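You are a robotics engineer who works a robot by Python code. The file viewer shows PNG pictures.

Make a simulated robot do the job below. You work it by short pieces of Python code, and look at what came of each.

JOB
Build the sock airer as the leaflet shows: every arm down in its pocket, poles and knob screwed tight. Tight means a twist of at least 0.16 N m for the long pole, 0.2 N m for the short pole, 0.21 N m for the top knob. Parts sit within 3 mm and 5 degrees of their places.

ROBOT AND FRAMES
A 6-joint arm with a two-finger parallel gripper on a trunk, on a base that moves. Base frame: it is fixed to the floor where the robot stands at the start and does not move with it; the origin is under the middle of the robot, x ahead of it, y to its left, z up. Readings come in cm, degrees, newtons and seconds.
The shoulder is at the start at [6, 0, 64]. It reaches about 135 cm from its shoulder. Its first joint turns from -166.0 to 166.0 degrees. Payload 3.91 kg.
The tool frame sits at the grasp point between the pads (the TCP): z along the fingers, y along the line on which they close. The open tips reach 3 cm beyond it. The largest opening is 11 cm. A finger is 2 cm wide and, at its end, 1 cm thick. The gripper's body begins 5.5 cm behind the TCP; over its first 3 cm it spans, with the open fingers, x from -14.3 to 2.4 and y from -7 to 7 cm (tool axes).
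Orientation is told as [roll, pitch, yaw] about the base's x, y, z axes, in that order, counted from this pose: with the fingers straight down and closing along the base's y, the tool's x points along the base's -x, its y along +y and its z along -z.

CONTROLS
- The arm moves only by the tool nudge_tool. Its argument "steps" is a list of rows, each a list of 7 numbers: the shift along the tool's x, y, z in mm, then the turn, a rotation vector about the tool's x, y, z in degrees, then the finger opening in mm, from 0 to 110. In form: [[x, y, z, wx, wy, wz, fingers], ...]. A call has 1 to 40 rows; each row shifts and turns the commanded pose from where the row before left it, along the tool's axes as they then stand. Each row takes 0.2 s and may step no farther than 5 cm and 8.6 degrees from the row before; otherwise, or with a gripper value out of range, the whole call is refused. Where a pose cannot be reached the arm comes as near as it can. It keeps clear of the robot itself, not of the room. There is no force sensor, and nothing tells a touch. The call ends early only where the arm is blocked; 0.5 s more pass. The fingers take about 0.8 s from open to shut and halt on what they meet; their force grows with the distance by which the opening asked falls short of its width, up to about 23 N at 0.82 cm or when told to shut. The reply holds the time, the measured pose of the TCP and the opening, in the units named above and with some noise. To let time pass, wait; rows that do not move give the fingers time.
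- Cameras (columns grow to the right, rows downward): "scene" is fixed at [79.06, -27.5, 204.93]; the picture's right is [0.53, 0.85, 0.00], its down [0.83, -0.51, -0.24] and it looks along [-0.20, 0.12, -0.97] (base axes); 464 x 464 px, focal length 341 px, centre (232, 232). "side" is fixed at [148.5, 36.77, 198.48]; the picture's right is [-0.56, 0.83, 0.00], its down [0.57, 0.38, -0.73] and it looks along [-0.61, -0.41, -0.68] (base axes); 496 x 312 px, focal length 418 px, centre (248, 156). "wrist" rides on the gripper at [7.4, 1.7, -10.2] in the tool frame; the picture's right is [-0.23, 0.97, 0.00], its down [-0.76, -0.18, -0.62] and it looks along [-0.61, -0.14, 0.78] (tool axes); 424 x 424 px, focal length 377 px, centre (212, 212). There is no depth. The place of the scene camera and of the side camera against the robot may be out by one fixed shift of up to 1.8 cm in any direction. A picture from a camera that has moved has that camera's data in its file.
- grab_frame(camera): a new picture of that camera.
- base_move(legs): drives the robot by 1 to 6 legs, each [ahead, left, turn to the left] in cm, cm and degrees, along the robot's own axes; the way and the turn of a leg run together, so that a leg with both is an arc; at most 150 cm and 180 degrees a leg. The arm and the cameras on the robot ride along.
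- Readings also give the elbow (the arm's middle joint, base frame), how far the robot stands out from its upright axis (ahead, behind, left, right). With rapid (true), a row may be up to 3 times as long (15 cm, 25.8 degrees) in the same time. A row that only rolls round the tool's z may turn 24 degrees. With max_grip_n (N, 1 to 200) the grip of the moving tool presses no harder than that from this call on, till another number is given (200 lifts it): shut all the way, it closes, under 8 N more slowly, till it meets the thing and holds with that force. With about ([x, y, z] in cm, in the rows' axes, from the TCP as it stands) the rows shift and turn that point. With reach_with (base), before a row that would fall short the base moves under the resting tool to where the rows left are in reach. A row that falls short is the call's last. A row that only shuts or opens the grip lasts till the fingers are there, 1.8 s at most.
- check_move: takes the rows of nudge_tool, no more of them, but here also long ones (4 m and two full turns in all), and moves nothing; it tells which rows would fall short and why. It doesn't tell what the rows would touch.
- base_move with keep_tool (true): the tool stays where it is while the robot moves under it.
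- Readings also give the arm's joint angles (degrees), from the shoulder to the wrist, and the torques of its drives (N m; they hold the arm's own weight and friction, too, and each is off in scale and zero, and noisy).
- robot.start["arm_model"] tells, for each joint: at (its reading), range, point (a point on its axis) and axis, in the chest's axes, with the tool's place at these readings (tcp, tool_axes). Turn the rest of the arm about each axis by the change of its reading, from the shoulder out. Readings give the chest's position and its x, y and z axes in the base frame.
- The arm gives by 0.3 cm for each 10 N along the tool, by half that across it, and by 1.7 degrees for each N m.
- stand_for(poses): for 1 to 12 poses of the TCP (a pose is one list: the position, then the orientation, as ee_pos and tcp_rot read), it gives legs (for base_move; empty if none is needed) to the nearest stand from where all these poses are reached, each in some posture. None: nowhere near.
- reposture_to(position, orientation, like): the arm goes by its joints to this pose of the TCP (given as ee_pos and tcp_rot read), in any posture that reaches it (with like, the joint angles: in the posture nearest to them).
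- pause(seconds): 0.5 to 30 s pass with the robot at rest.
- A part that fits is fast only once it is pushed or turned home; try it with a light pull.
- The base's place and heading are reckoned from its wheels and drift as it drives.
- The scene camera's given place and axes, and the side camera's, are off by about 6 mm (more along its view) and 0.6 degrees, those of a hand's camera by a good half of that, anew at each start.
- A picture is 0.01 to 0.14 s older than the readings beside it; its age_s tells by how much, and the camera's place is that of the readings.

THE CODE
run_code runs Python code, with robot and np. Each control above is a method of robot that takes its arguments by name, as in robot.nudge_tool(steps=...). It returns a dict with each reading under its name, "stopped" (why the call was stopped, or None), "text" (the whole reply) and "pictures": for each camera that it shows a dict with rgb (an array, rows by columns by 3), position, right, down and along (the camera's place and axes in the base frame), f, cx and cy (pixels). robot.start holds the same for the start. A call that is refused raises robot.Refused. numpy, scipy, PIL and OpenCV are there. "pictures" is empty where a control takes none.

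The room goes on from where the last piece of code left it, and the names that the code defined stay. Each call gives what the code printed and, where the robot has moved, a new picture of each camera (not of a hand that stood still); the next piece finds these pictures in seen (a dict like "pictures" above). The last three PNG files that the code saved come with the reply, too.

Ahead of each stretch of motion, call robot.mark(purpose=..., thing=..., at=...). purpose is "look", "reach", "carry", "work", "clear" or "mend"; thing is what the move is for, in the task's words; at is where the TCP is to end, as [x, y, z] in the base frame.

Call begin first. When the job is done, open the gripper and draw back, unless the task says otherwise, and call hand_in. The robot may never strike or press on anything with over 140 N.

Request:
begin()

```text
The code runs in /workdir/runs/start0.
t: 0.0
ee_pos: [24.46, -51.05, 123.84]
tcp_rot: [0.1, 0.2, 0.0]
finger_gap: 10.98
joint angles: [70.2, -1.4, 0.0, 73.7, 0.0, 107.6, -70.2]
joint torques: [0.58, -23.22, -1.56, -17.16, 0.16, -0.15, -0.01]
elbow: [7.03, -2.99, 123.49]
robot x, y, heading: [0.19, 0.24, 0.1]
stands out: [39.0, 30.5, 30.5, 58.0]
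chest position: [6.04, -0.04, 63.93]
chest axes: [[1.0, 0.0, -0.0016], [0.0, 1.0, 0.0017], [0.0016, -0.0017, 1.0]]
at 0 s; pictures: scene, wrist, side
```

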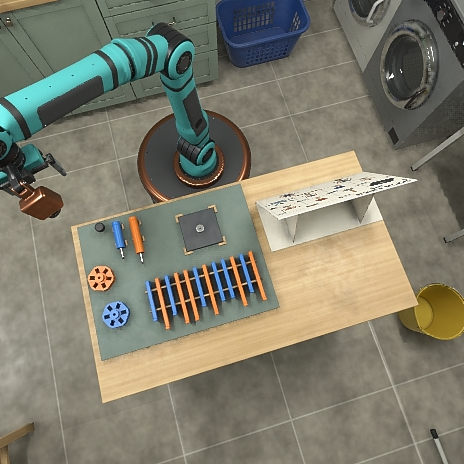

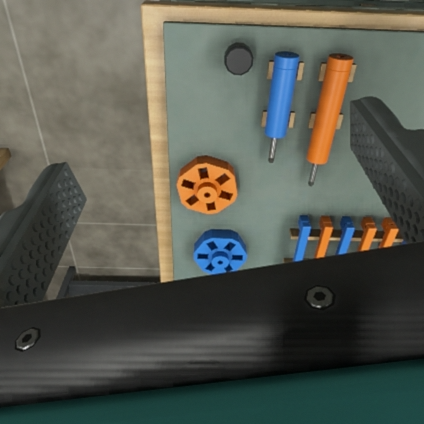

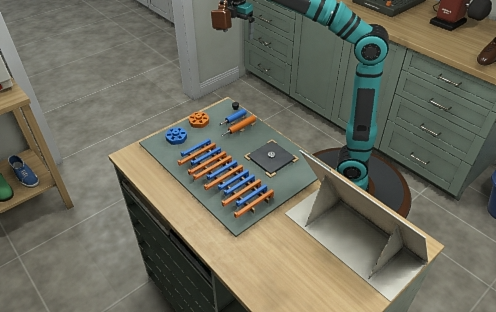

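```python
from PIL import Image
import cv2, json
s=robot.start
print(s.keys())
for k,v in s.items():
    if k not in('pictures',): print(k, v)
for k,p in s['pictures'].items():
    print(k,{a:b for a,b in p.items() if a!='rgb'})
def save(p,name,scale=3,crop=None):
    im=p['rgb'] if isinstance(p,dict) else p
    im=np.asarray(im).astype(np.uint8)
    if crop: im=im[crop[1]:crop[3],crop[0]:crop[2]]
    im=cv2.resize(im,None,fx=scale,fy=scale,interpolation=cv2.INTER_CUBIC)
    Image.fromarray(im).save(name)
P=s['pictures']
save(P['scene'],'a.png',4,(60,130,430,410))
save(P['side'],'b.png',4,(100,70,460,312))
save(P['wrist'],'c.png',3)
```

```text
dict_keys(['stopped', 'text', 't', 'ee_pos', 'tcp_rot', 'finger_gap', 'joint angles', 'joint torques', 'elbow', 'robot x, y, heading', 'stands out', 'chest position', 'chest axes', 'pictures', 'arm_model'])
stopped None
text t: 0.0
ee_pos: [24.46, -51.05, 123.84]
tcp_rot: [0.1, 0.2, 0.0]
finger_gap: 10.98
joint angles: [70.2, -1.4, 0.0, 73.7, 0.0, 107.6, -70.2]
joint torques: [0.58, -23.22, -1.56, -17.16, 0.16, -0.15, -0.01]
elbow: [7.03, -2.99, 123.49]
robot x, y, heading: [0.19, 0.24, 0.1]
stands out: [39.0, 30.5, 30.5, 58.0]
chest position: [6.04, -0.04, 63.93]
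chest axes: [[1.0, 0.0, -0.0016], [0.0, 1.0, 0.0017], [0.0016, -0.0017, 1.0]]
t 0.0
ee_pos [24.46, -51.05, 123.84]
tcp_rot [0.1, 0.2, 0.0]
finger_gap 10.98
joint angles [70.2, -1.4, 0.0, 73.7, 0.0, 107.6, -70.2]
joint torques [0.58, -23.22, -1.56, -17.16, 0.16, -0.15, -0.01]
elbow [7.03, -2.99, 123.49]
robot x, y, heading [0.19, 0.24, 0.1]
stands out [39.0, 30.5, 30.5, 58.0]
chest position [6.04, -0.04, 63.93]
chest axes [[1.0, 0.0, -0.0016], [0.0, 1.0, 0.0017], [0.0016, -0.0017, 1.0]]
arm_model {'at': [70.2, -1.4, 0.0, 73.69, 0.01, 107.65, -70.2], 'range': [[-164.0, 164.0], [-84.0, 118.0], [0.0, 0.0], [2.0, 147.0], [-164.0, 164.0], [-115.0, 115.0], [-172.0, 172.0]], 'point': [[-0.08, 0.08, -14.94], [-0.1, 0.11, 0.06], [-0.27, 0.55, 17.84], [0.88, -2.78, 59.44], [6.04, -17.14, 69.21], [18.03, -50.47, 80.6], [18.04, -50.49, 73.6]], 'axis': [[0.0016, -0.0017, -1.0], [0.9409, 0.3387, 0.0009], [0.0, 0.0, 0.0], [0.9409, 0.3387, 0.0009], [0.3221, -0.8958, 0.3061], [0.9409, 0.3387, 0.0011], [0.0021, -0.0025, -1.0]], 'slides': [False, False, False, False, False, False, False], 'tcp': [18.07, -50.52, 60.1], 'tool_axes': [[-1.0, 0.0, -0.0021], [0.0, 1.0, -0.0025], [0.0021, -0.0025, -1.0]]}
scene {'position': array([ 79.06, -27.5 , 204.93]), 'right': array([0.5257, 0.8507, 0.    ]), 'down': array([ 0.8264, -0.5107, -0.2372]), 'along': array([-0.2018,  0.1247, -0.9715]), 'f': 341.0, 'cx': 232.0, 'cy': 232.0, 'age_s': 0.131}
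wrist {'position': array([ 17.06, -49.26, 133.84]), 'right': array([0.2262, 0.9741, 0.0012]), 'down': array([ 0.7618, -0.1777,  0.6229]), 'along': array([ 0.6071, -0.1399, -0.7822]), 'f': 377.1, 'cx': 212.0, 'cy': 212.0, 'age_s': 0.125}
side {'position': array([148.5 ,  36.77, 198.48]), 'right': array([-0.5599,  0.8285,  0.    ]), 'down': array([ 0.5654,  0.3821, -0.731 ]), 'along': array([-0.6056, -0.4093, -0.6824]), 'f': 418.3, 'cx': 248.0, 'cy': 156.0, 'age_s': 0.117}
at 0 s; pictures: a.png, b.png, c.png
```

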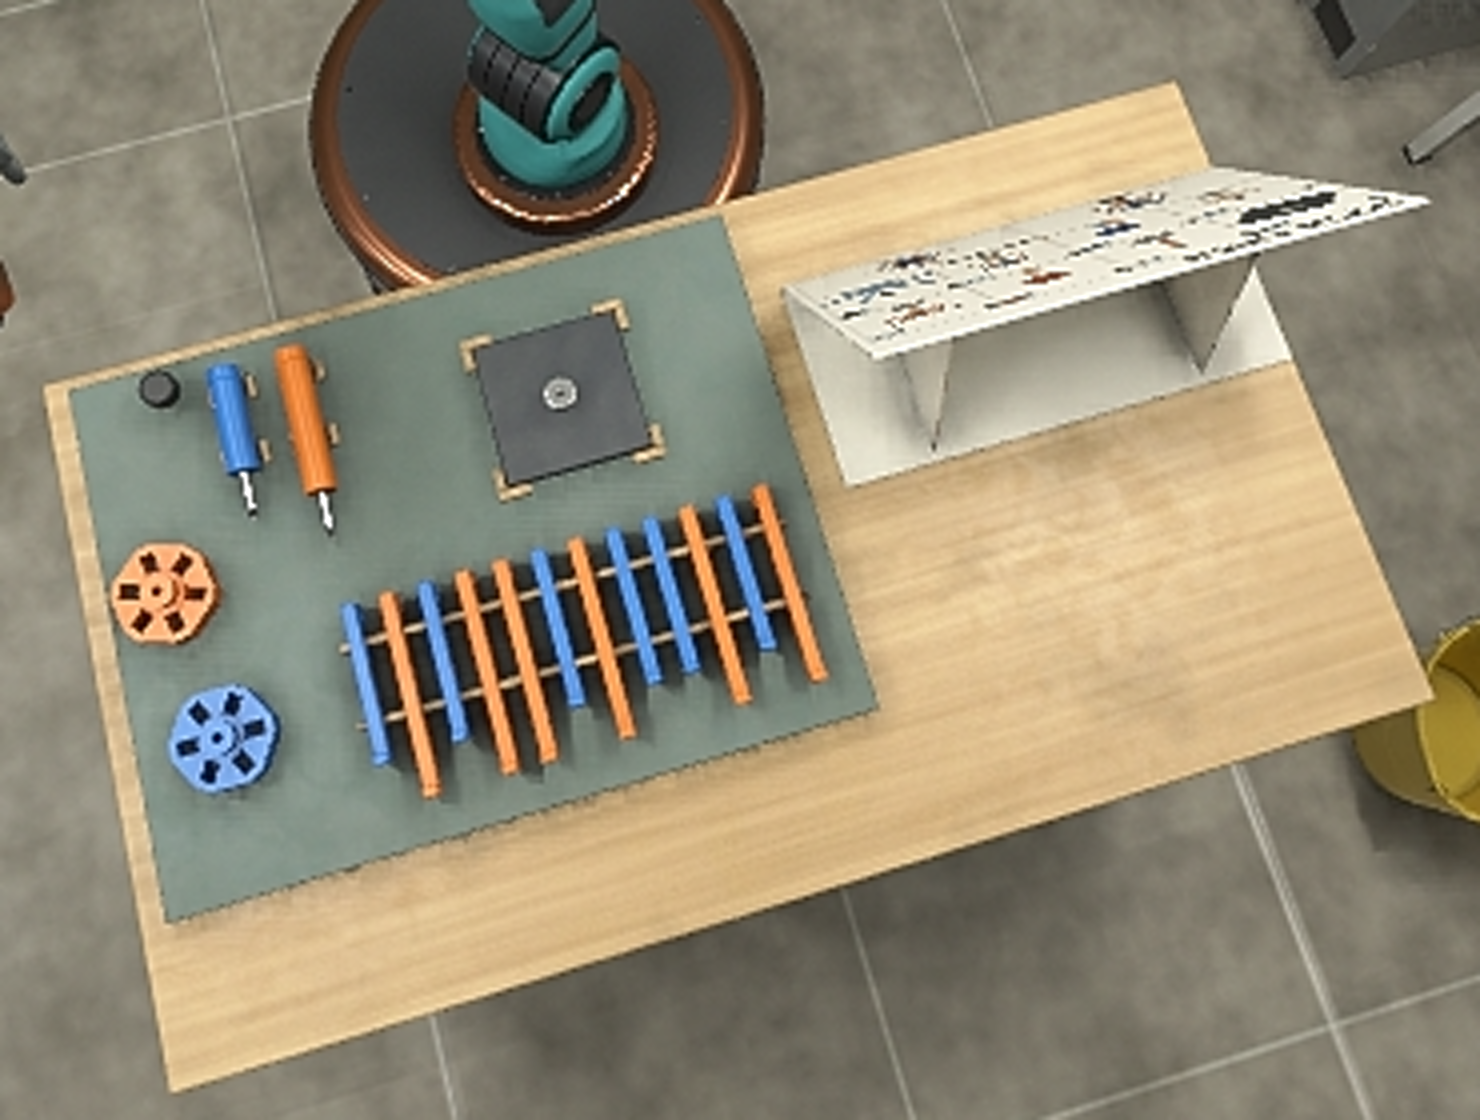

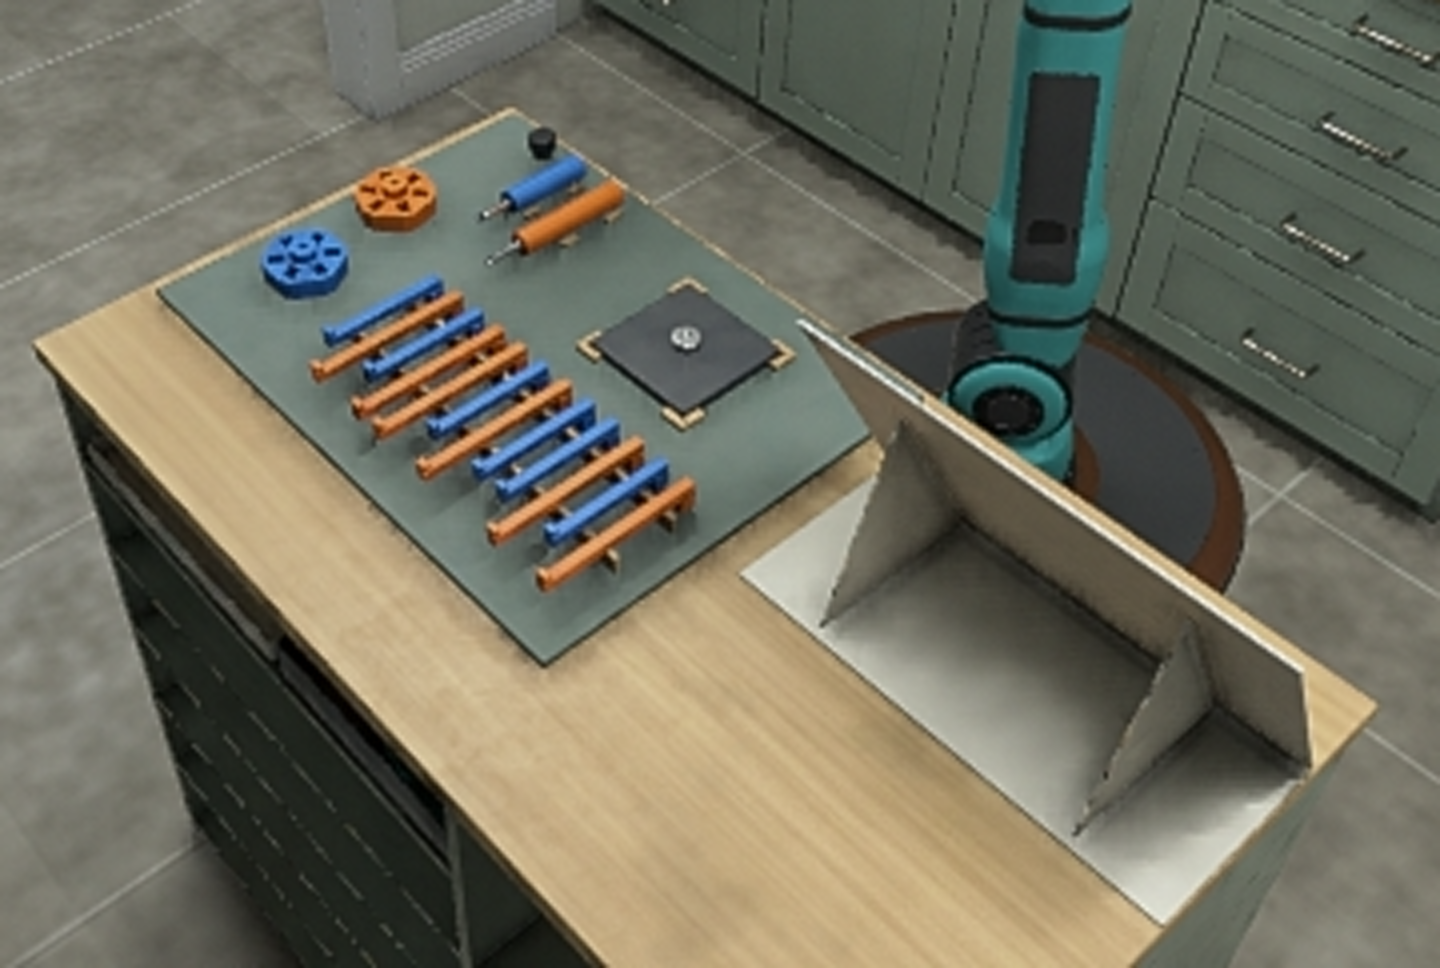

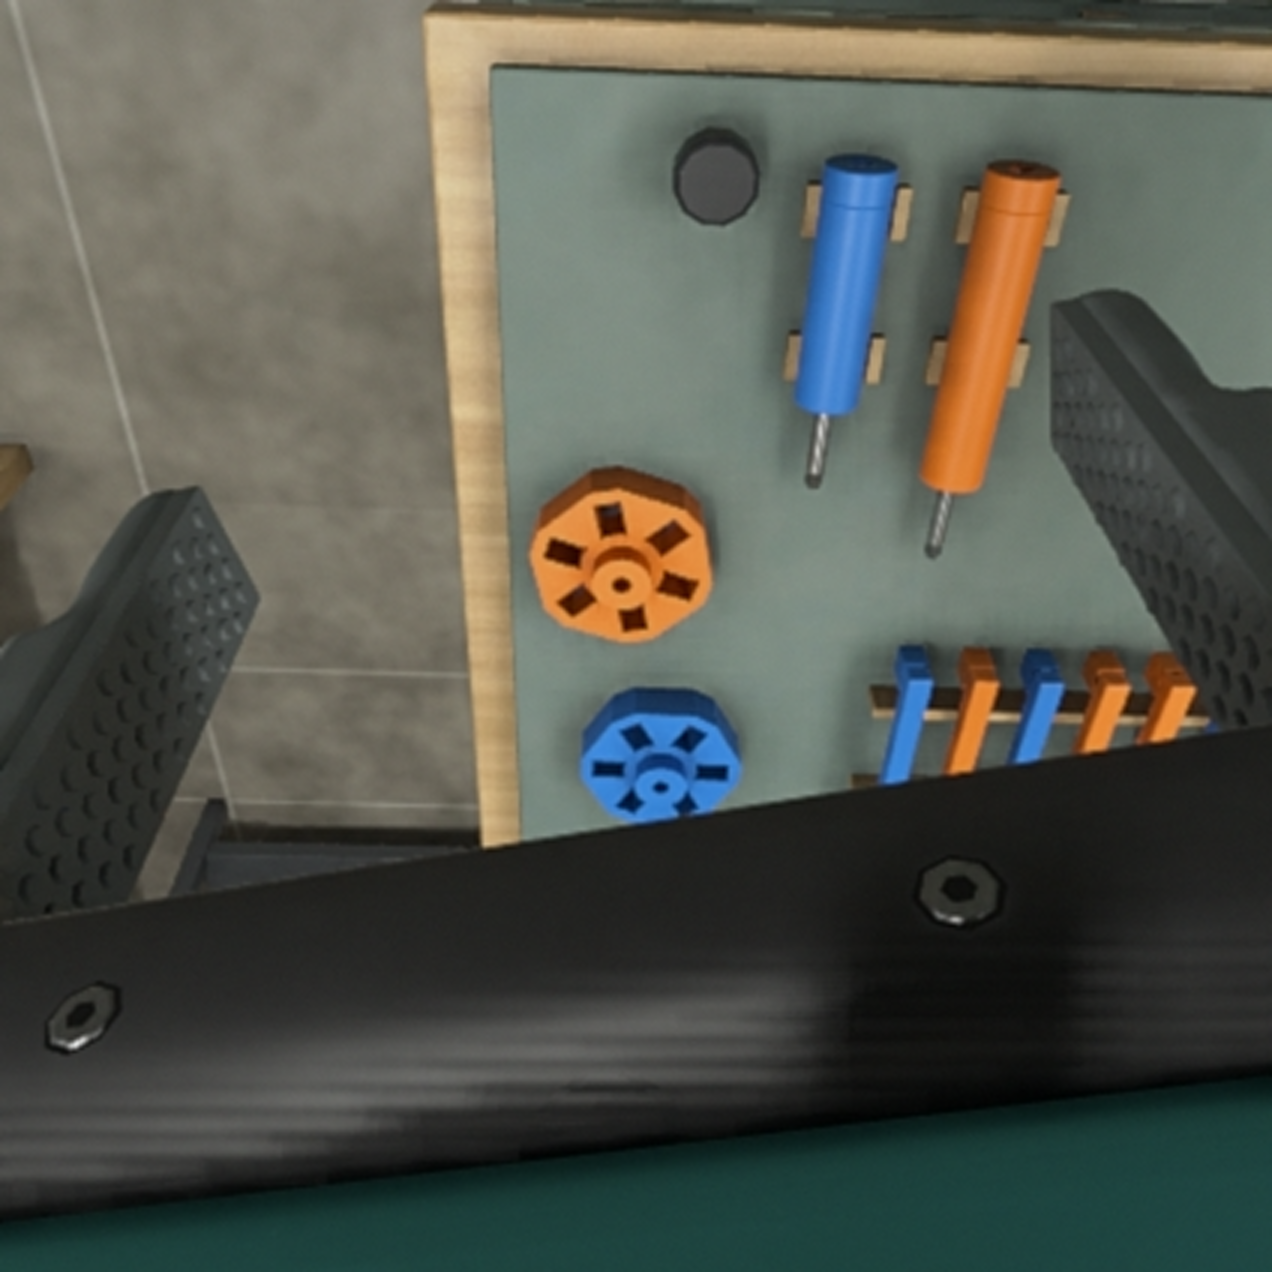

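```python
from scipy.spatial.transform import Rotation as Rot
def ray(p,u,v):
    d=np.array(p['along'])+ (u-p['cx'])/p['f']*np.array(p['right'])+(v-p['cy'])/p['f']*np.array(p['down'])
    return np.array(p['position'],float), d/np.linalg.norm(d)
def tri(obs):
    A=np.zeros((3,3));b=np.zeros(3)
    for p,u,v in obs:
        o,d=ray(p,u,v);M=np.eye(3)-np.outer(d,d);A+=M;b+=M@o
    X=np.linalg.solve(A,b)
    res=[np.linalg.norm(np.cross(X-ray(*ob)[0],ray(*ob)[1])) for ob in obs]
    return X.round(2),np.round(res,2)
def onz(p,u,v,z):
    o,d=ray(p,u,v);return o+d*(z-o[2])/d[2]
def proj(p,X):
    X=np.asarray(X,float)-p['position']
    z=X@p['along'];return np.stack([p['cx']+p['f']*(X@p['right'])/z,p['cy']+p['f']*(X@p['down'])/z],-1)
P0=P
sc=lambda x,y:(P0['scene'],60+x/4,130+y/4)
sd=lambda x,y:(P0['side'],100+x/4,70+y/4)
wr=lambda x,y:(P0['wrist'],x/3,y/3)
pts={'mat nr':[sc(70,393),sd(512,118),wr(492,68)],
'mat fr':[sc(166,921),sd(158,292)],
'mat fl':[sc(878,708),sd(545,662)],
'table nr':[sc(44,386),sd(511,108),wr(425,15)],
'table fr':[sc(172,1091),sd(35,345)],
'table nl':[sc(1174,83),sd(1376,706)],
'nut':[sc(560,393),sd(685,336)],
'knob':[sc(158,389),sd(542,137),wr(716,182)],
'ohub':[sc(158,591),sd(394,184),wr(621,585)],
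'bhub':[sc(217,737),sd(304,246),wr(660,787)],
'btip':[sc(253,516),sd(481,218),wr(813,486)],
'otip':[sc(331,534),sd(487,263),wr(932,556)],
'leaf top r':[sc(876,357),sd(800,322)],
'leaf top l':[sc(1430,201),sd(1302,670)],
'stand fr':[sc(848,486),sd(741,573)],
'stand fl':[sc(1292,360),sd(1163,922)],
'leaf bot l':[sc(1215,167),sd(1308,770)],
}
for k,o in pts.items(): print(k,*tri(o))
print(onz(*sc(783,291),76))
```

```text
mat nr [ 25.26 -57.28  88.78] [0.78 0.09 0.83]
mat fr [ 68.53 -70.5   87.73] [0.53 0.53]
mat fl [ 84.55 -11.99  88.6 ] [0.84 0.84]
table nr [ 23.13 -59.13  88.14] [0.78 0.03 0.75]
table fr [ 80.08 -76.2   86.47] [0.62 0.62]
table nl [51.2  44.11 87.53] [1.12 1.12]
nut [ 48.17 -21.15  91.44] [0.58 0.58]
knob [ 30.11 -49.9   92.01] [0.81 0.15 0.68]
ohub [ 46.05 -57.3   92.76] [0.84 0.16 0.69]
bhub [ 58.98 -58.35  92.9 ] [0.94 0.26 0.7 ]
btip [ 43.92 -48.07  91.04] [0.95 0.38 0.6 ]
otip [ 48.9  -43.3   90.92] [0.85 0.26 0.66]
leaf top r [ 63.61  -2.49 114.32] [0.54 0.54]
leaf top l [ 74.55  37.87 114.27] [0.9 0.9]
stand fr [67.53 -3.72 88.04] [0.78 0.78]
stand fl [78.58 36.55 88.21] [1.21 1.21]
leaf bot l [60.35 41.55 88.28] [0.87 0.87]
[47.06013325  3.37259572 76.        ]
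at 0 s; pictures: none, as the robot has not moved
```

```python
def avg(cam,n=8):
    ims=[];rs=[]
    for i in range(n):
        r=robot.grab_frame(camera=cam);rs.append(r)
        ims.append(r['pictures'][cam])
    p=dict(ims[0]);p['rgb']=np.mean([q['rgb'].astype(float) for q in ims],0)
    for k in('position','right','down','along'):
        p[k]=np.mean([q[k] for q in ims],0)
    p['rs']=rs;p['all']=ims
    return p
S0=avg('scene',10);D0=avg('side',10);W0=avg('wrist',10)
print(W0['rs'][0]['text'])
for r,q in zip(W0['rs'],W0['all']): print(r.get('ee_pos'),r.get('tcp_rot'),q['position'],q['along'],r.get('joint angles'),r.get('joint torques'))
def rect(p,O,ex,ey,w,h,res):
    xs=np.arange(0,w,res);ys=np.arange(0,h,res)
    G=np.asarray(O)[None,None]+xs[None,:,None]*np.asarray(ex)+ys[:,None,None]*np.asarray(ey)
    uv=proj(p,G).astype(np.float32)
    return cv2.remap(np.asarray(p['rgb']).astype(np.float32),uv[...,0]-0.5,uv[...,1]-0.5,cv2.INTER_CUBIC).clip(0,255).astype(np.uint8)
src=np.float32([[60+1430/4,130+201/4],[60+876/4,130+357/4],[60+783/4,130+291/4],[60+1215/4,130+167/4]])-0.5
H=cv2.getPerspectiveTransform(src,np.float32([[0,0],[1260,0],[1260,891],[0,891]]))
Image.fromarray(cv2.warpPerspective(S0['rgb'].astype(np.uint8),H,(1260,891),flags=cv2.INTER_CUBIC)).save('a.png')
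save(S0,'b.png',7,(70,190,290,370))
save(D0,'c.png',8,(130,90,310,240))
```

```text
taken
None None [ 17.06 -49.26 133.84] [ 0.6071 -0.1399 -0.7822] None None
None None [ 17.06 -49.26 133.84] [ 0.6071 -0.1399 -0.7822] None None
None None [ 17.06 -49.26 133.84] [ 0.6071 -0.1399 -0.7822] None None
None None [ 17.06 -49.26 133.84] [ 0.6071 -0.1399 -0.7822] None None
None None [ 17.06 -49.26 133.84] [ 0.6071 -0.1399 -0.7822] None None
None None [ 17.06 -49.26 133.84] [ 0.6071 -0.1399 -0.7822] None None
None None [ 17.06 -49.26 133.84] [ 0.6071 -0.1399 -0.7822] None None
None None [ 17.06 -49.26 133.84] [ 0.6071 -0.1399 -0.7822] None None
None None [ 17.06 -49.26 133.84] [ 0.6071 -0.1399 -0.7822] None None
None None [ 17.06 -49.26 133.84] [ 0.6071 -0.1399 -0.7822] None None
at 0 s; pictures: a.png, b.png, c.png
```

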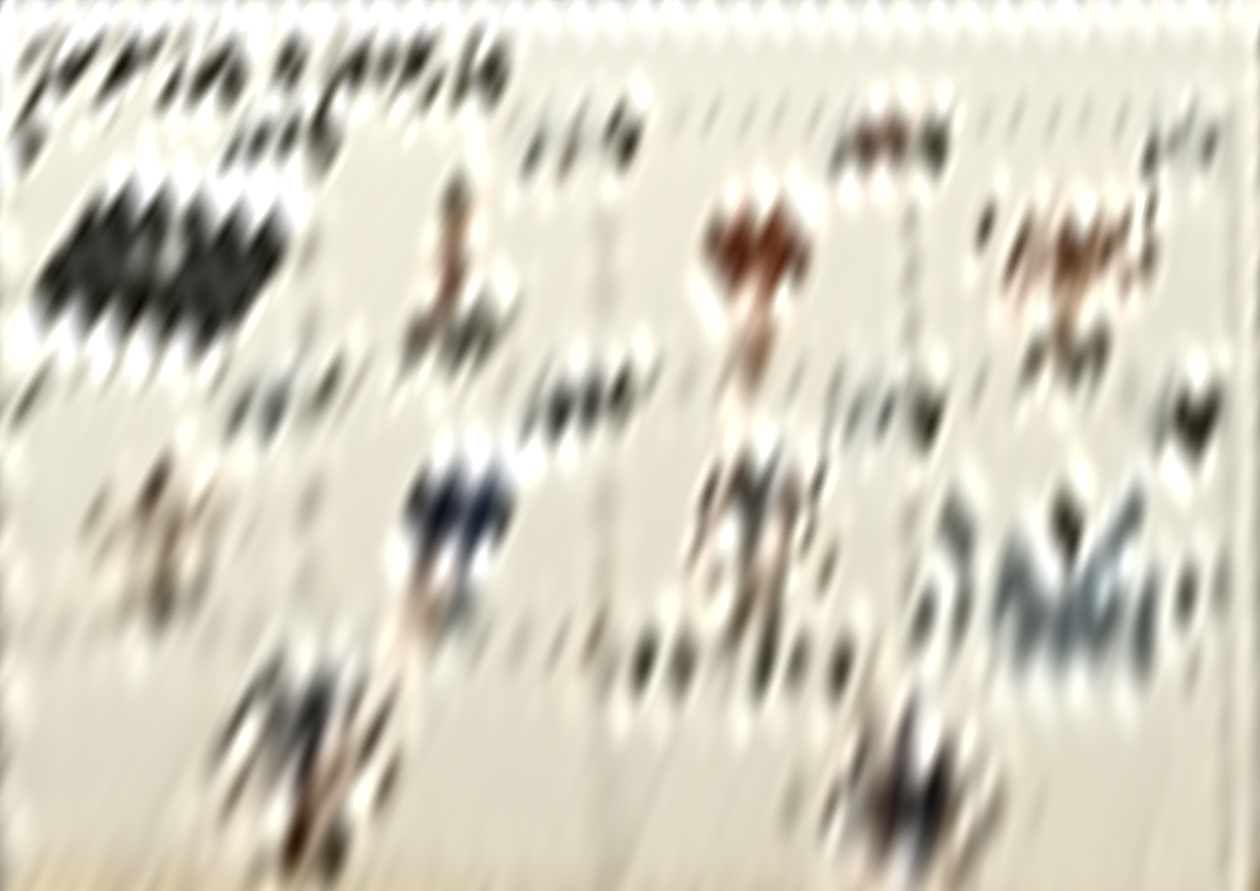

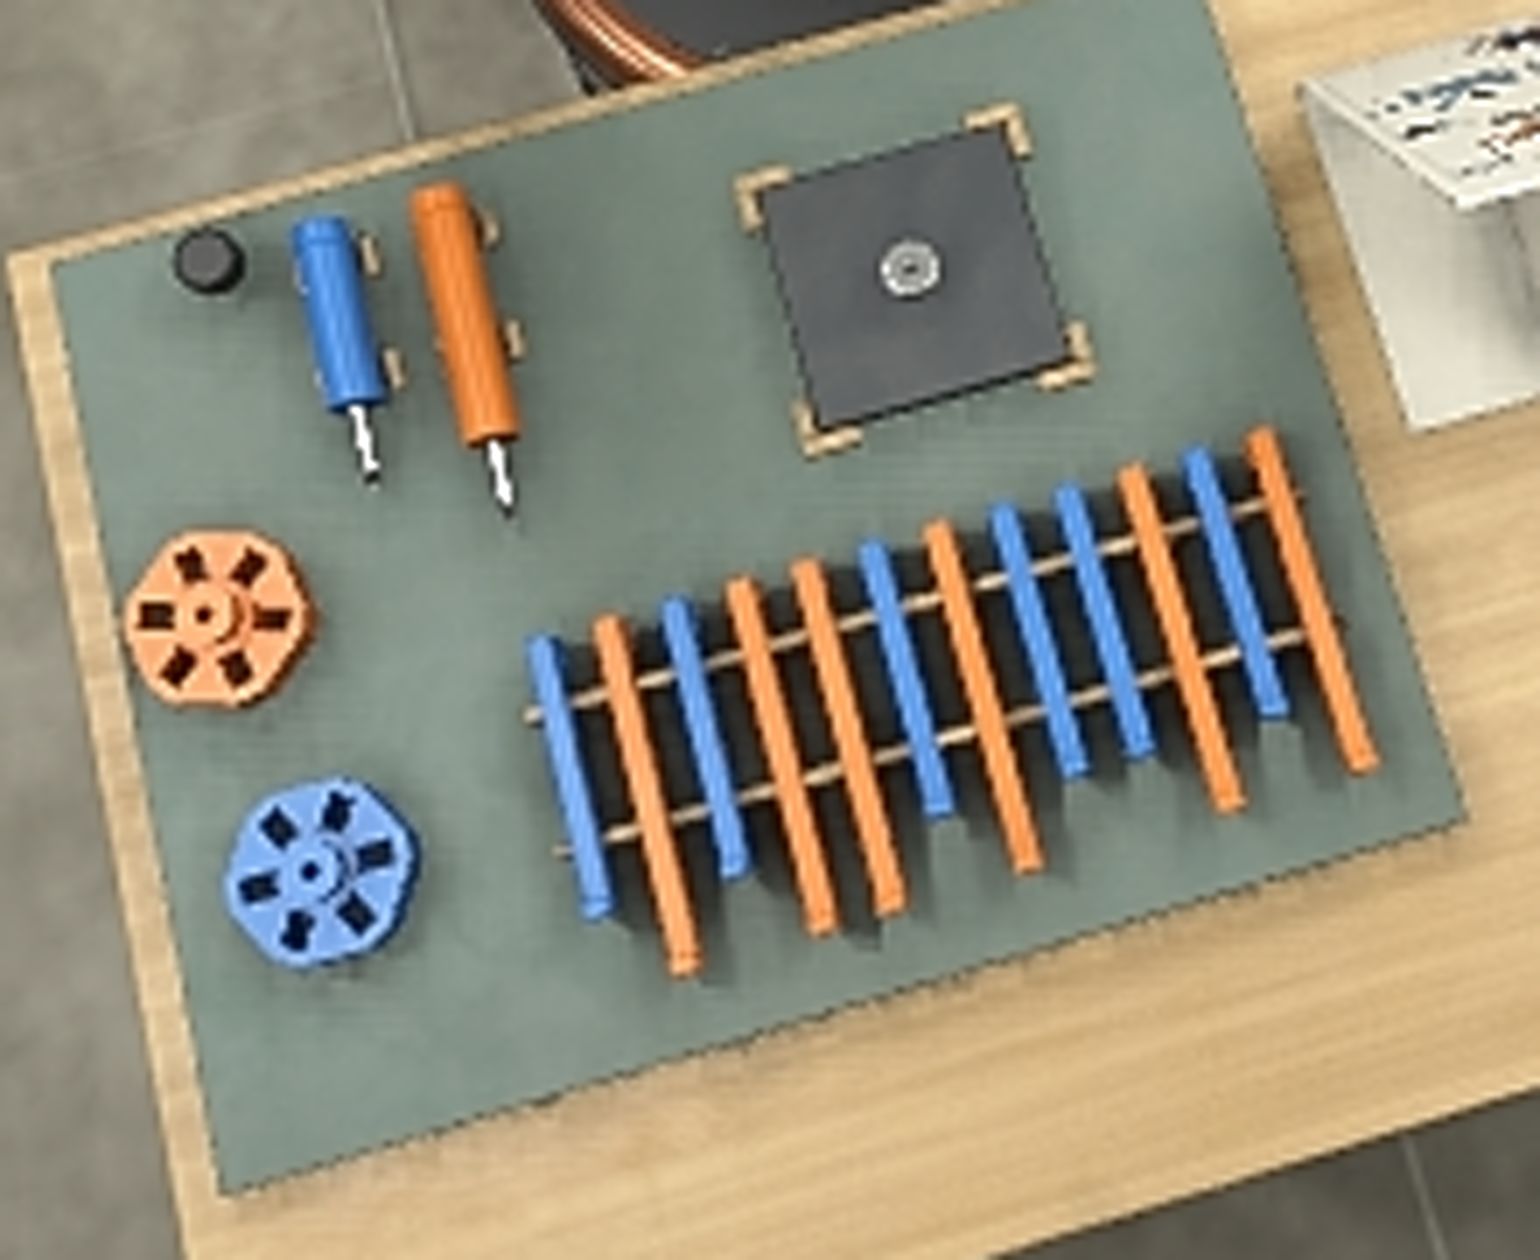

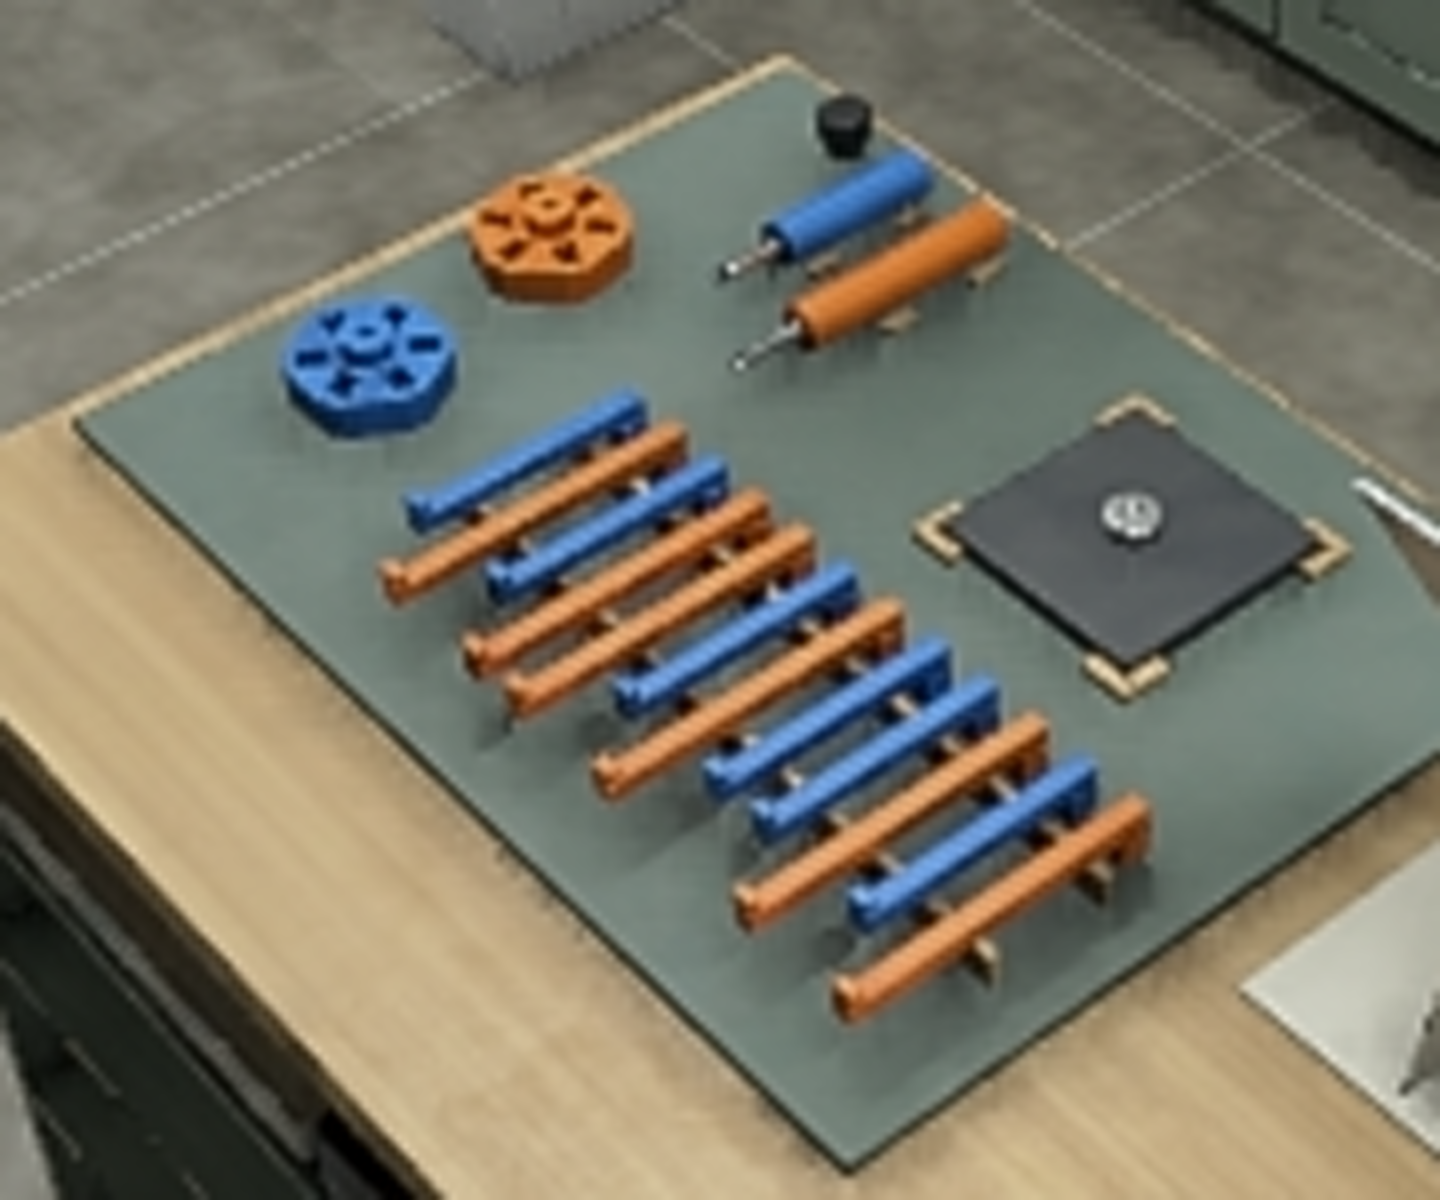

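```python
from scipy.optimize import least_squares
from scipy.spatial.transform import Slerp
AM=robot.start['arm_model']
R0=np.diag([-1.,1,-1])
def rpy2R(r): return Rot.from_euler('xyz',r,degrees=True).as_matrix()@R0
def R2rpy(R): return Rot.from_matrix(R@R0).as_euler('xyz',degrees=True)
def rv(a): return Rot.from_rotvec(np.radians(a)).as_matrix()
def Rz(a): return rv([0,0,a])
def unit(v): v=np.asarray(v,float);return v/np.linalg.norm(v)
CH=np.array(robot.start['chest position']);CA=np.array(robot.start['chest axes']).T
q0=np.array(AM['at']);AP=np.array(AM['point']);AX=np.array(AM['axis']);RG=np.array(AM['range'])
def fk(q,full=False):
    R=np.eye(3);t=np.zeros(3);pts=[];axs=[]
    for i in range(7):
        pts.append(R@AP[i]+t);axs.append(R@AX[i])
        if i==2: continue
        Ri=rv(unit(AX[i])*(q[i]-q0[i]));ti=AP[i]-Ri@AP[i]
        t=R@ti+t;R=R@Ri
    p=CA@(R@np.array(AM['tcp'])+t)+CH;Rt=CA@R@np.array(AM['tool_axes']).T
    if full: return p,Rt,[CA@x+CH for x in pts],[CA@a for a in axs]
    return p,Rt
IDX=[0,1,3,4,5,6]
def ik(p,R,qs):
    def f(x):
        q=np.zeros(7);q[IDX]=x;pp,RR=fk(q)
        return np.r_[pp-p,30*Rot.from_matrix(RR@R.T).as_rotvec()]
    s=least_squares(f,np.array(qs)[IDX]);q=np.zeros(7);q[IDX]=s.x
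    ok=np.linalg.norm(s.fun)<0.05 and all(RG[i,0]<=q[i]<=RG[i,1] for i in IDX)
    return q.round(1),ok
print(fk(q0), R2rpy(fk(q0)[1]))
Rs=rpy2R(robot.start['tcp_rot']);ps=np.array(robot.start['ee_pos'])
w=P0['wrist']
CT=Rs.T@(w['position']-ps);CR=Rs.T@np.array([w['right'],w['down'],w['along']]).T
print(CT,CR.T)
def camat(p,R):
    M=R@CR
    return dict(position=p+R@CT,right=M[:,0],down=M[:,1],along=M[:,2],f=377.1,cx=212.,cy=212.)
LC=np.array([[63.6,-2.5,114.3],[74.55,37.9,114.3],[60.35,41.55,88.3],[49.4,1.1,88.3]])
Lc=LC.mean(0);Ln=unit(np.cross(LC[1]-LC[0],LC[3]-LC[0]));Ln*= -np.sign(Ln[0]);print(Lc,Ln)
for yaw in(-15,-25,-30):
  for pitch in (0,-10,-20,-30):
    R=Rz(yaw+13)@rv([0,pitch,0])@R0
    M=R@CR;d=M@unit([0,(130-212)/377,1]);cp=Lc-d*46;p=cp-R@CT
    print(yaw,pitch,p.round(1),d.round(2),ik(p,R,q0),proj(camat(p,R),LC).round().tolist())
```

```text
(array([ 24.20616 , -50.66217 , 123.915204]), array([[-1.00000336e+00, -4.00000000e-06,  5.00000000e-04],
       [ 3.57000000e-06,  1.00000425e+00, -8.00000000e-04],
       [-5.00000000e-04, -8.00000000e-04, -1.00000761e+00]])) [-4.58362909e-02 -2.86476294e-02  2.37775124e-05]
[ 7.43486143  1.80740537 -9.97096893] [[-2.26194433e-01  9.74101989e-01 -2.89450648e-04]
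 [-7.59621032e-01 -1.76607930e-01 -6.25864575e-01]
 [-6.09826689e-01 -1.41261276e-01  7.79830701e-01]]
[ 61.975   19.5125 101.3   ] [-0.84091602  0.22792155  0.49082789]
-15 0 [ 49.5  22.8 132.5] [ 0.43 -0.12 -0.9 ] (array([-27.5,  -1.7,   0. ,  63.9,  -0. , 117.8,  29.5]), False) [[13.0, 251.0], [413.0, 251.0], [368.0, 36.0], [55.0, 35.0]]
-15 -10 [ 44.3  22.9 129.8] [ 0.58 -0.12 -0.81] (array([-33.5, -10.4,   0. ,  75.9,  -6. , 106.2,  33.3]), True) [[26.0, 261.0], [403.0, 250.0], [370.0, 19.0], [41.0, 23.0]]
-15 -20 [ 39.6  23.1 126.3] [ 0.71 -0.13 -0.69] (array([-41.1, -18.2,   0. ,  87.3, -13.6,  95.8,  39.9]), True) [[39.0, 267.0], [393.0, 244.0], [373.0, 3.0], [26.0, 13.0]]
-15 -30 [ 35.6  23.3 122. ] [ 0.82 -0.13 -0.56] (array([129.5, -68.6,   0. ,  98.2,  67.7, 154.6, -66. ]), False) [[51.0, 269.0], [384.0, 235.0], [377.0, -12.0], [11.0, 7.0]]
-25 0 [ 50.3  24.9 132.5] [ 0.4  -0.19 -0.9 ] (array([-29.2,   0. ,   0. ,  62. ,  -0. , 117.9,  41.2]), False) [[37.0, 274.0], [436.0, 224.0], [362.0, 6.0], [55.0, 64.0]]
-25 -10 [ 45.2  26.  129.8] [ 0.55 -0.22 -0.81] (array([-36.7,  -7.8,   0. ,  73.5,  -7.9, 107.4,  45.9]), True) [[51.0, 278.0], [426.0, 229.0], [366.0, -11.0], [43.0, 52.0]]
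-25 -20 [ 40.6  26.9 126.3] [ 0.68 -0.25 -0.69] (array([-45.5, -14.3,   0. ,  84.4, -17. ,  98.5,  53.3]), True) [[63.0, 278.0], [416.0, 228.0], [371.0, -27.0], [30.0, 42.0]]
-25 -30 [ 36.7  27.8 122. ] [ 0.78 -0.27 -0.56] (array([124.8, -70.7,   0. ,  94.8,  69. , 150.4, -49.7]), False) [[73.0, 274.0], [406.0, 225.0], [377.0, -42.0], [17.0, 35.0]]
-30 0 [ 50.8  25.9 132.5] [ 0.39 -0.22 -0.9 ] (array([-29.9,   1. ,   0. ,  61. ,  -0. , 118. ,  46.9]), False) [[51.0, 283.0], [446.0, 208.0], [358.0, -8.0], [57.0, 78.0]]
-30 -10 [ 45.8  27.4 129.8] [ 0.53 -0.27 -0.81] (array([-37.9,  -6.2,   0. ,  72.1,  -8.6, 108.2,  51.8]), True) [[64.0, 285.0], [436.0, 216.0], [362.0, -26.0], [46.0, 66.0]]
-30 -20 [ 41.3  28.8 126.3] [ 0.65 -0.3  -0.69] (array([-47. , -12.2,   0. ,  82.6, -18.2, 100. ,  59.3]), True) [[75.0, 282.0], [426.0, 220.0], [367.0, -42.0], [35.0, 56.0]]
-30 -30 [ 37.5  29.9 122. ] [ 0.76 -0.34 -0.56] (array([123.5, -71.6,   0. ,  92.7,  69.5, 149.2, -42.4]), False) [[85.0, 276.0], [417.0, 219.0], [375.0, -57.0], [22.0, 48.0]]
at 0 s; pictures: none, as the robot has not moved
```

```python
class St: pass
C=St();C.p=np.array([24.46,-51.0,123.75]);C.R=R0.copy();C.g=110.;C.q=q0.copy()
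LOG=[];PICS={}
def dense(wps,blend=4.0,start=None):
    # wps: list of (p,R,g); rounded corners
    W=[start or (C.p,C.R,C.g)]+[(np.array(p,float),R,g) for p,R,g in wps]
    segs=[]
    for a,b in zip(W[:-1],W[1:]):
        ang=np.degrees(Rot.from_matrix(a[1].T@b[1]).magnitude())
        segs.append(max(np.linalg.norm(b[0]-a[0]),ang*0.56,1e-3))
    s=np.r_[0,np.cumsum(segs)]
    def lin(t):
        t=min(max(t,0),s[-1]);i=min(np.searchsorted(s,t,side='right')-1,len(segs)-1);f=(t-s[i])/segs[i]
        a,b=W[i],W[i+1];d=Rot.from_matrix(a[1].T@b[1]).as_rotvec()
        return a[0]+(b[0]-a[0])*f,a[1]@Rot.from_rotvec(d*f).as_matrix(),a[2]+(b[2]-a[2])*f
    bl=blend if hasattr(blend,'__len__') else [blend]*len(segs)
    def at(t):
        for i in range(1,len(segs)):
            b=min(bl[i-1],segs[i-1]/2,segs[i]/2)
            if b>0 and abs(t-s[i])<b:
                u=(t-s[i]+b)/(2*b);A=lin(s[i]-b);B=lin(s[i]);D=lin(s[i]+b)
                w=[(1-u)**2,2*u*(1-u),u*u]
                r=w[0]*Rot.from_matrix(B[1].T@A[1]).as_rotvec()+w[2]*Rot.from_matrix(B[1].T@D[1]).as_rotvec()
                return w[0]*A[0]+w[1]*B[0]+w[2]*D[0],B[1]@Rot.from_rotvec(r).as_matrix(),w[0]*A[2]+w[1]*B[2]+w[2]*D[2]
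        return lin(t)
    return at,s[-1]
def plan(wps,v=4.5,blend=4.0,acc=1.5,start=None):
    at,L=dense(wps,blend,start)
    n=1
    while True:
        sp=np.array([min(v,acc*(i+1),acc*(n-i)) for i in range(n)])
        if sp.sum()>=L: break
        n+=1
    ts=np.cumsum(sp)*L/sp.sum()
    return [at(t) for t in ts]
def torows(poses,start=None):
    p,R=(start or (C.p,C.R))[:2];rows=[]
    for pp,RR,g in poses:
        rows.append([float(x) for x in np.r_[10*R.T@(pp-p),np.degrees(Rot.from_matrix(R.T@RR).as_rotvec()),np.clip(g,0,110)]]);p,R=pp,RR
    return rows
def sim(poses,q=None,pr=True):
    q=C.q if q is None else q;Q=[];allok=True
    for p,R,g in poses:
        q,ok=ik(p,R,q);Q.append(q);allok&=ok
    Q=np.array(Q)
    if pr: print('sim',len(poses),'ok',allok,'min',Q.min(0),'max',Q.max(0),'end',Q[-1],'maxstep',np.abs(np.diff(Q,axis=0)).max() if len(Q)>1 else 0)
    return allok,Q
def note(r,pr=True):
    C.q=np.array(r['joint angles']);C.r=r
    e=np.array(r['ee_pos'])-C.p;er=np.degrees(Rot.from_matrix(rpy2R(r['tcp_rot'])@C.R.T).as_rotvec())
    LOG.append((C.p.copy(),C.R.copy(),{k:v for k,v in r.items() if k!='pictures'}))
    if pr: print('t',r['t'],'stop',r['stopped'],'pos',r['ee_pos'],'err',e.round(2),er.round(2),'gap',r['finger_gap'],'q',r['joint angles'],'tq',r['joint torques'])
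def run(poses,pr=True,**kw):
    for i in range(0,len(poses),40):
        ch=poses[i:i+40]
        r=robot.nudge_tool(steps=torows(ch),**kw)
        C.p,C.R,C.g=ch[-1][0].copy(),ch[-1][1].copy(),ch[-1][2]
        note(r,pr)
        if r['stopped']: print(r['text']);raise RuntimeError('stopped')
    return r
def go(wps,v=4.5,blend=4.0,acc=1.5,pr=True,**kw):
    poses=plan(wps,v,blend,acc);ok,Q=sim(poses,pr=False)
    if not ok: sim(poses);raise RuntimeError('ik')
    return run(poses,pr,**kw)
def snap(name,n=4,cam='wrist'):
    p=avg(cam,n);p.pop('rs');p.pop('all');p['cmd']=(C.p.copy(),C.R.copy());p['r']={k:v for k,v in C.r.items() if k!='pictures'};PICS[name]=p;return p
W0['cmd']=(C.p.copy(),C.R.copy());PICS['w0']=W0
RL=Rz(1)@rv([0,-16,0])@R0
d=RL@CR@unit([0,(128-212)/377,1]);pL=Lc-d*48-RL@CT;print(pL,proj(camat(pL,RL),LC).round())
Rm=Rz(0)@rv([0,-2,0])@R0;pm=np.array([43,-22,120.])
a=plan([([36,-39,121],R0,110),(pm,Rm,110)],blend=10);sim(a)
b=plan([([46,0,126],rv([0,-10,0])@R0,110),(pL,RL,110)],blend=10,start=(pm,Rm,110));sim(b)
print(robot.check_move(steps=torows(a+b))['text'])
robot.mark(purpose='look',thing='leaflet',at=pL.round(1).tolist())
run(a);snap('w1');run(b);snap('leaf',8)
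save(PICS['w1'],'a.png',3)
Image.fromarray(cv2.resize(PICS['leaf']['rgb'].astype(np.uint8)[:300][::-1,::-1],None,fx=4,fy=4,interpolation=cv2.INTER_CUBIC)).save('b.png')
```

```text
[ 40.10845418  22.09850797 129.47597192] [[ 35. 253.]
 [383. 245.]
 [365.  20.]
 [ 40.  10.]]
sim 10 ok True min [ 31.3 -13.6   0.   74.5  -0.  102.4 -68.7] max [ 68.7  -1.8   0.   89.5   1.1 107.2 -31. ] end [ 31.3 -13.6   0.   89.5   1.1 102.4 -31. ] maxstep 5.300000000000004
sim 13 ok True min [-37.6 -18.2   0.   81.5  -9.6 101.  -29.4] max [ 29.7 -14.1   0.   89.5   1.8 102.4  33.6] end [-37.6 -16.    0.   81.5  -9.6 101.4  33.6] maxstep 7.100000000000001
every row is in reach
t 3.2 stop None pos [42.99, -21.95, 120.23] err [-0.01  0.05  0.23] [-0.   0.2  0.1] gap 10.98 q [31.2, -13.8, 0.0, 89.5, 1.0, 102.7, -31.0] tq [1.31, -11.23, -1.44, -17.79, 0.11, -0.06, -0.05]
t 7.0 stop None pos [40.05, 22.19, 129.61] err [-0.06  0.09  0.13] [-0.   0.1 -0.3] gap 10.98 q [-38.0, -15.9, 0.0, 81.2, -9.7, 101.8, 34.1] tq [1.01, -7.99, -1.09, -16.66, -0.25, -0.51, 0.1]
at 7 s; pictures: scene, wrist, side, a.png, b.png
```

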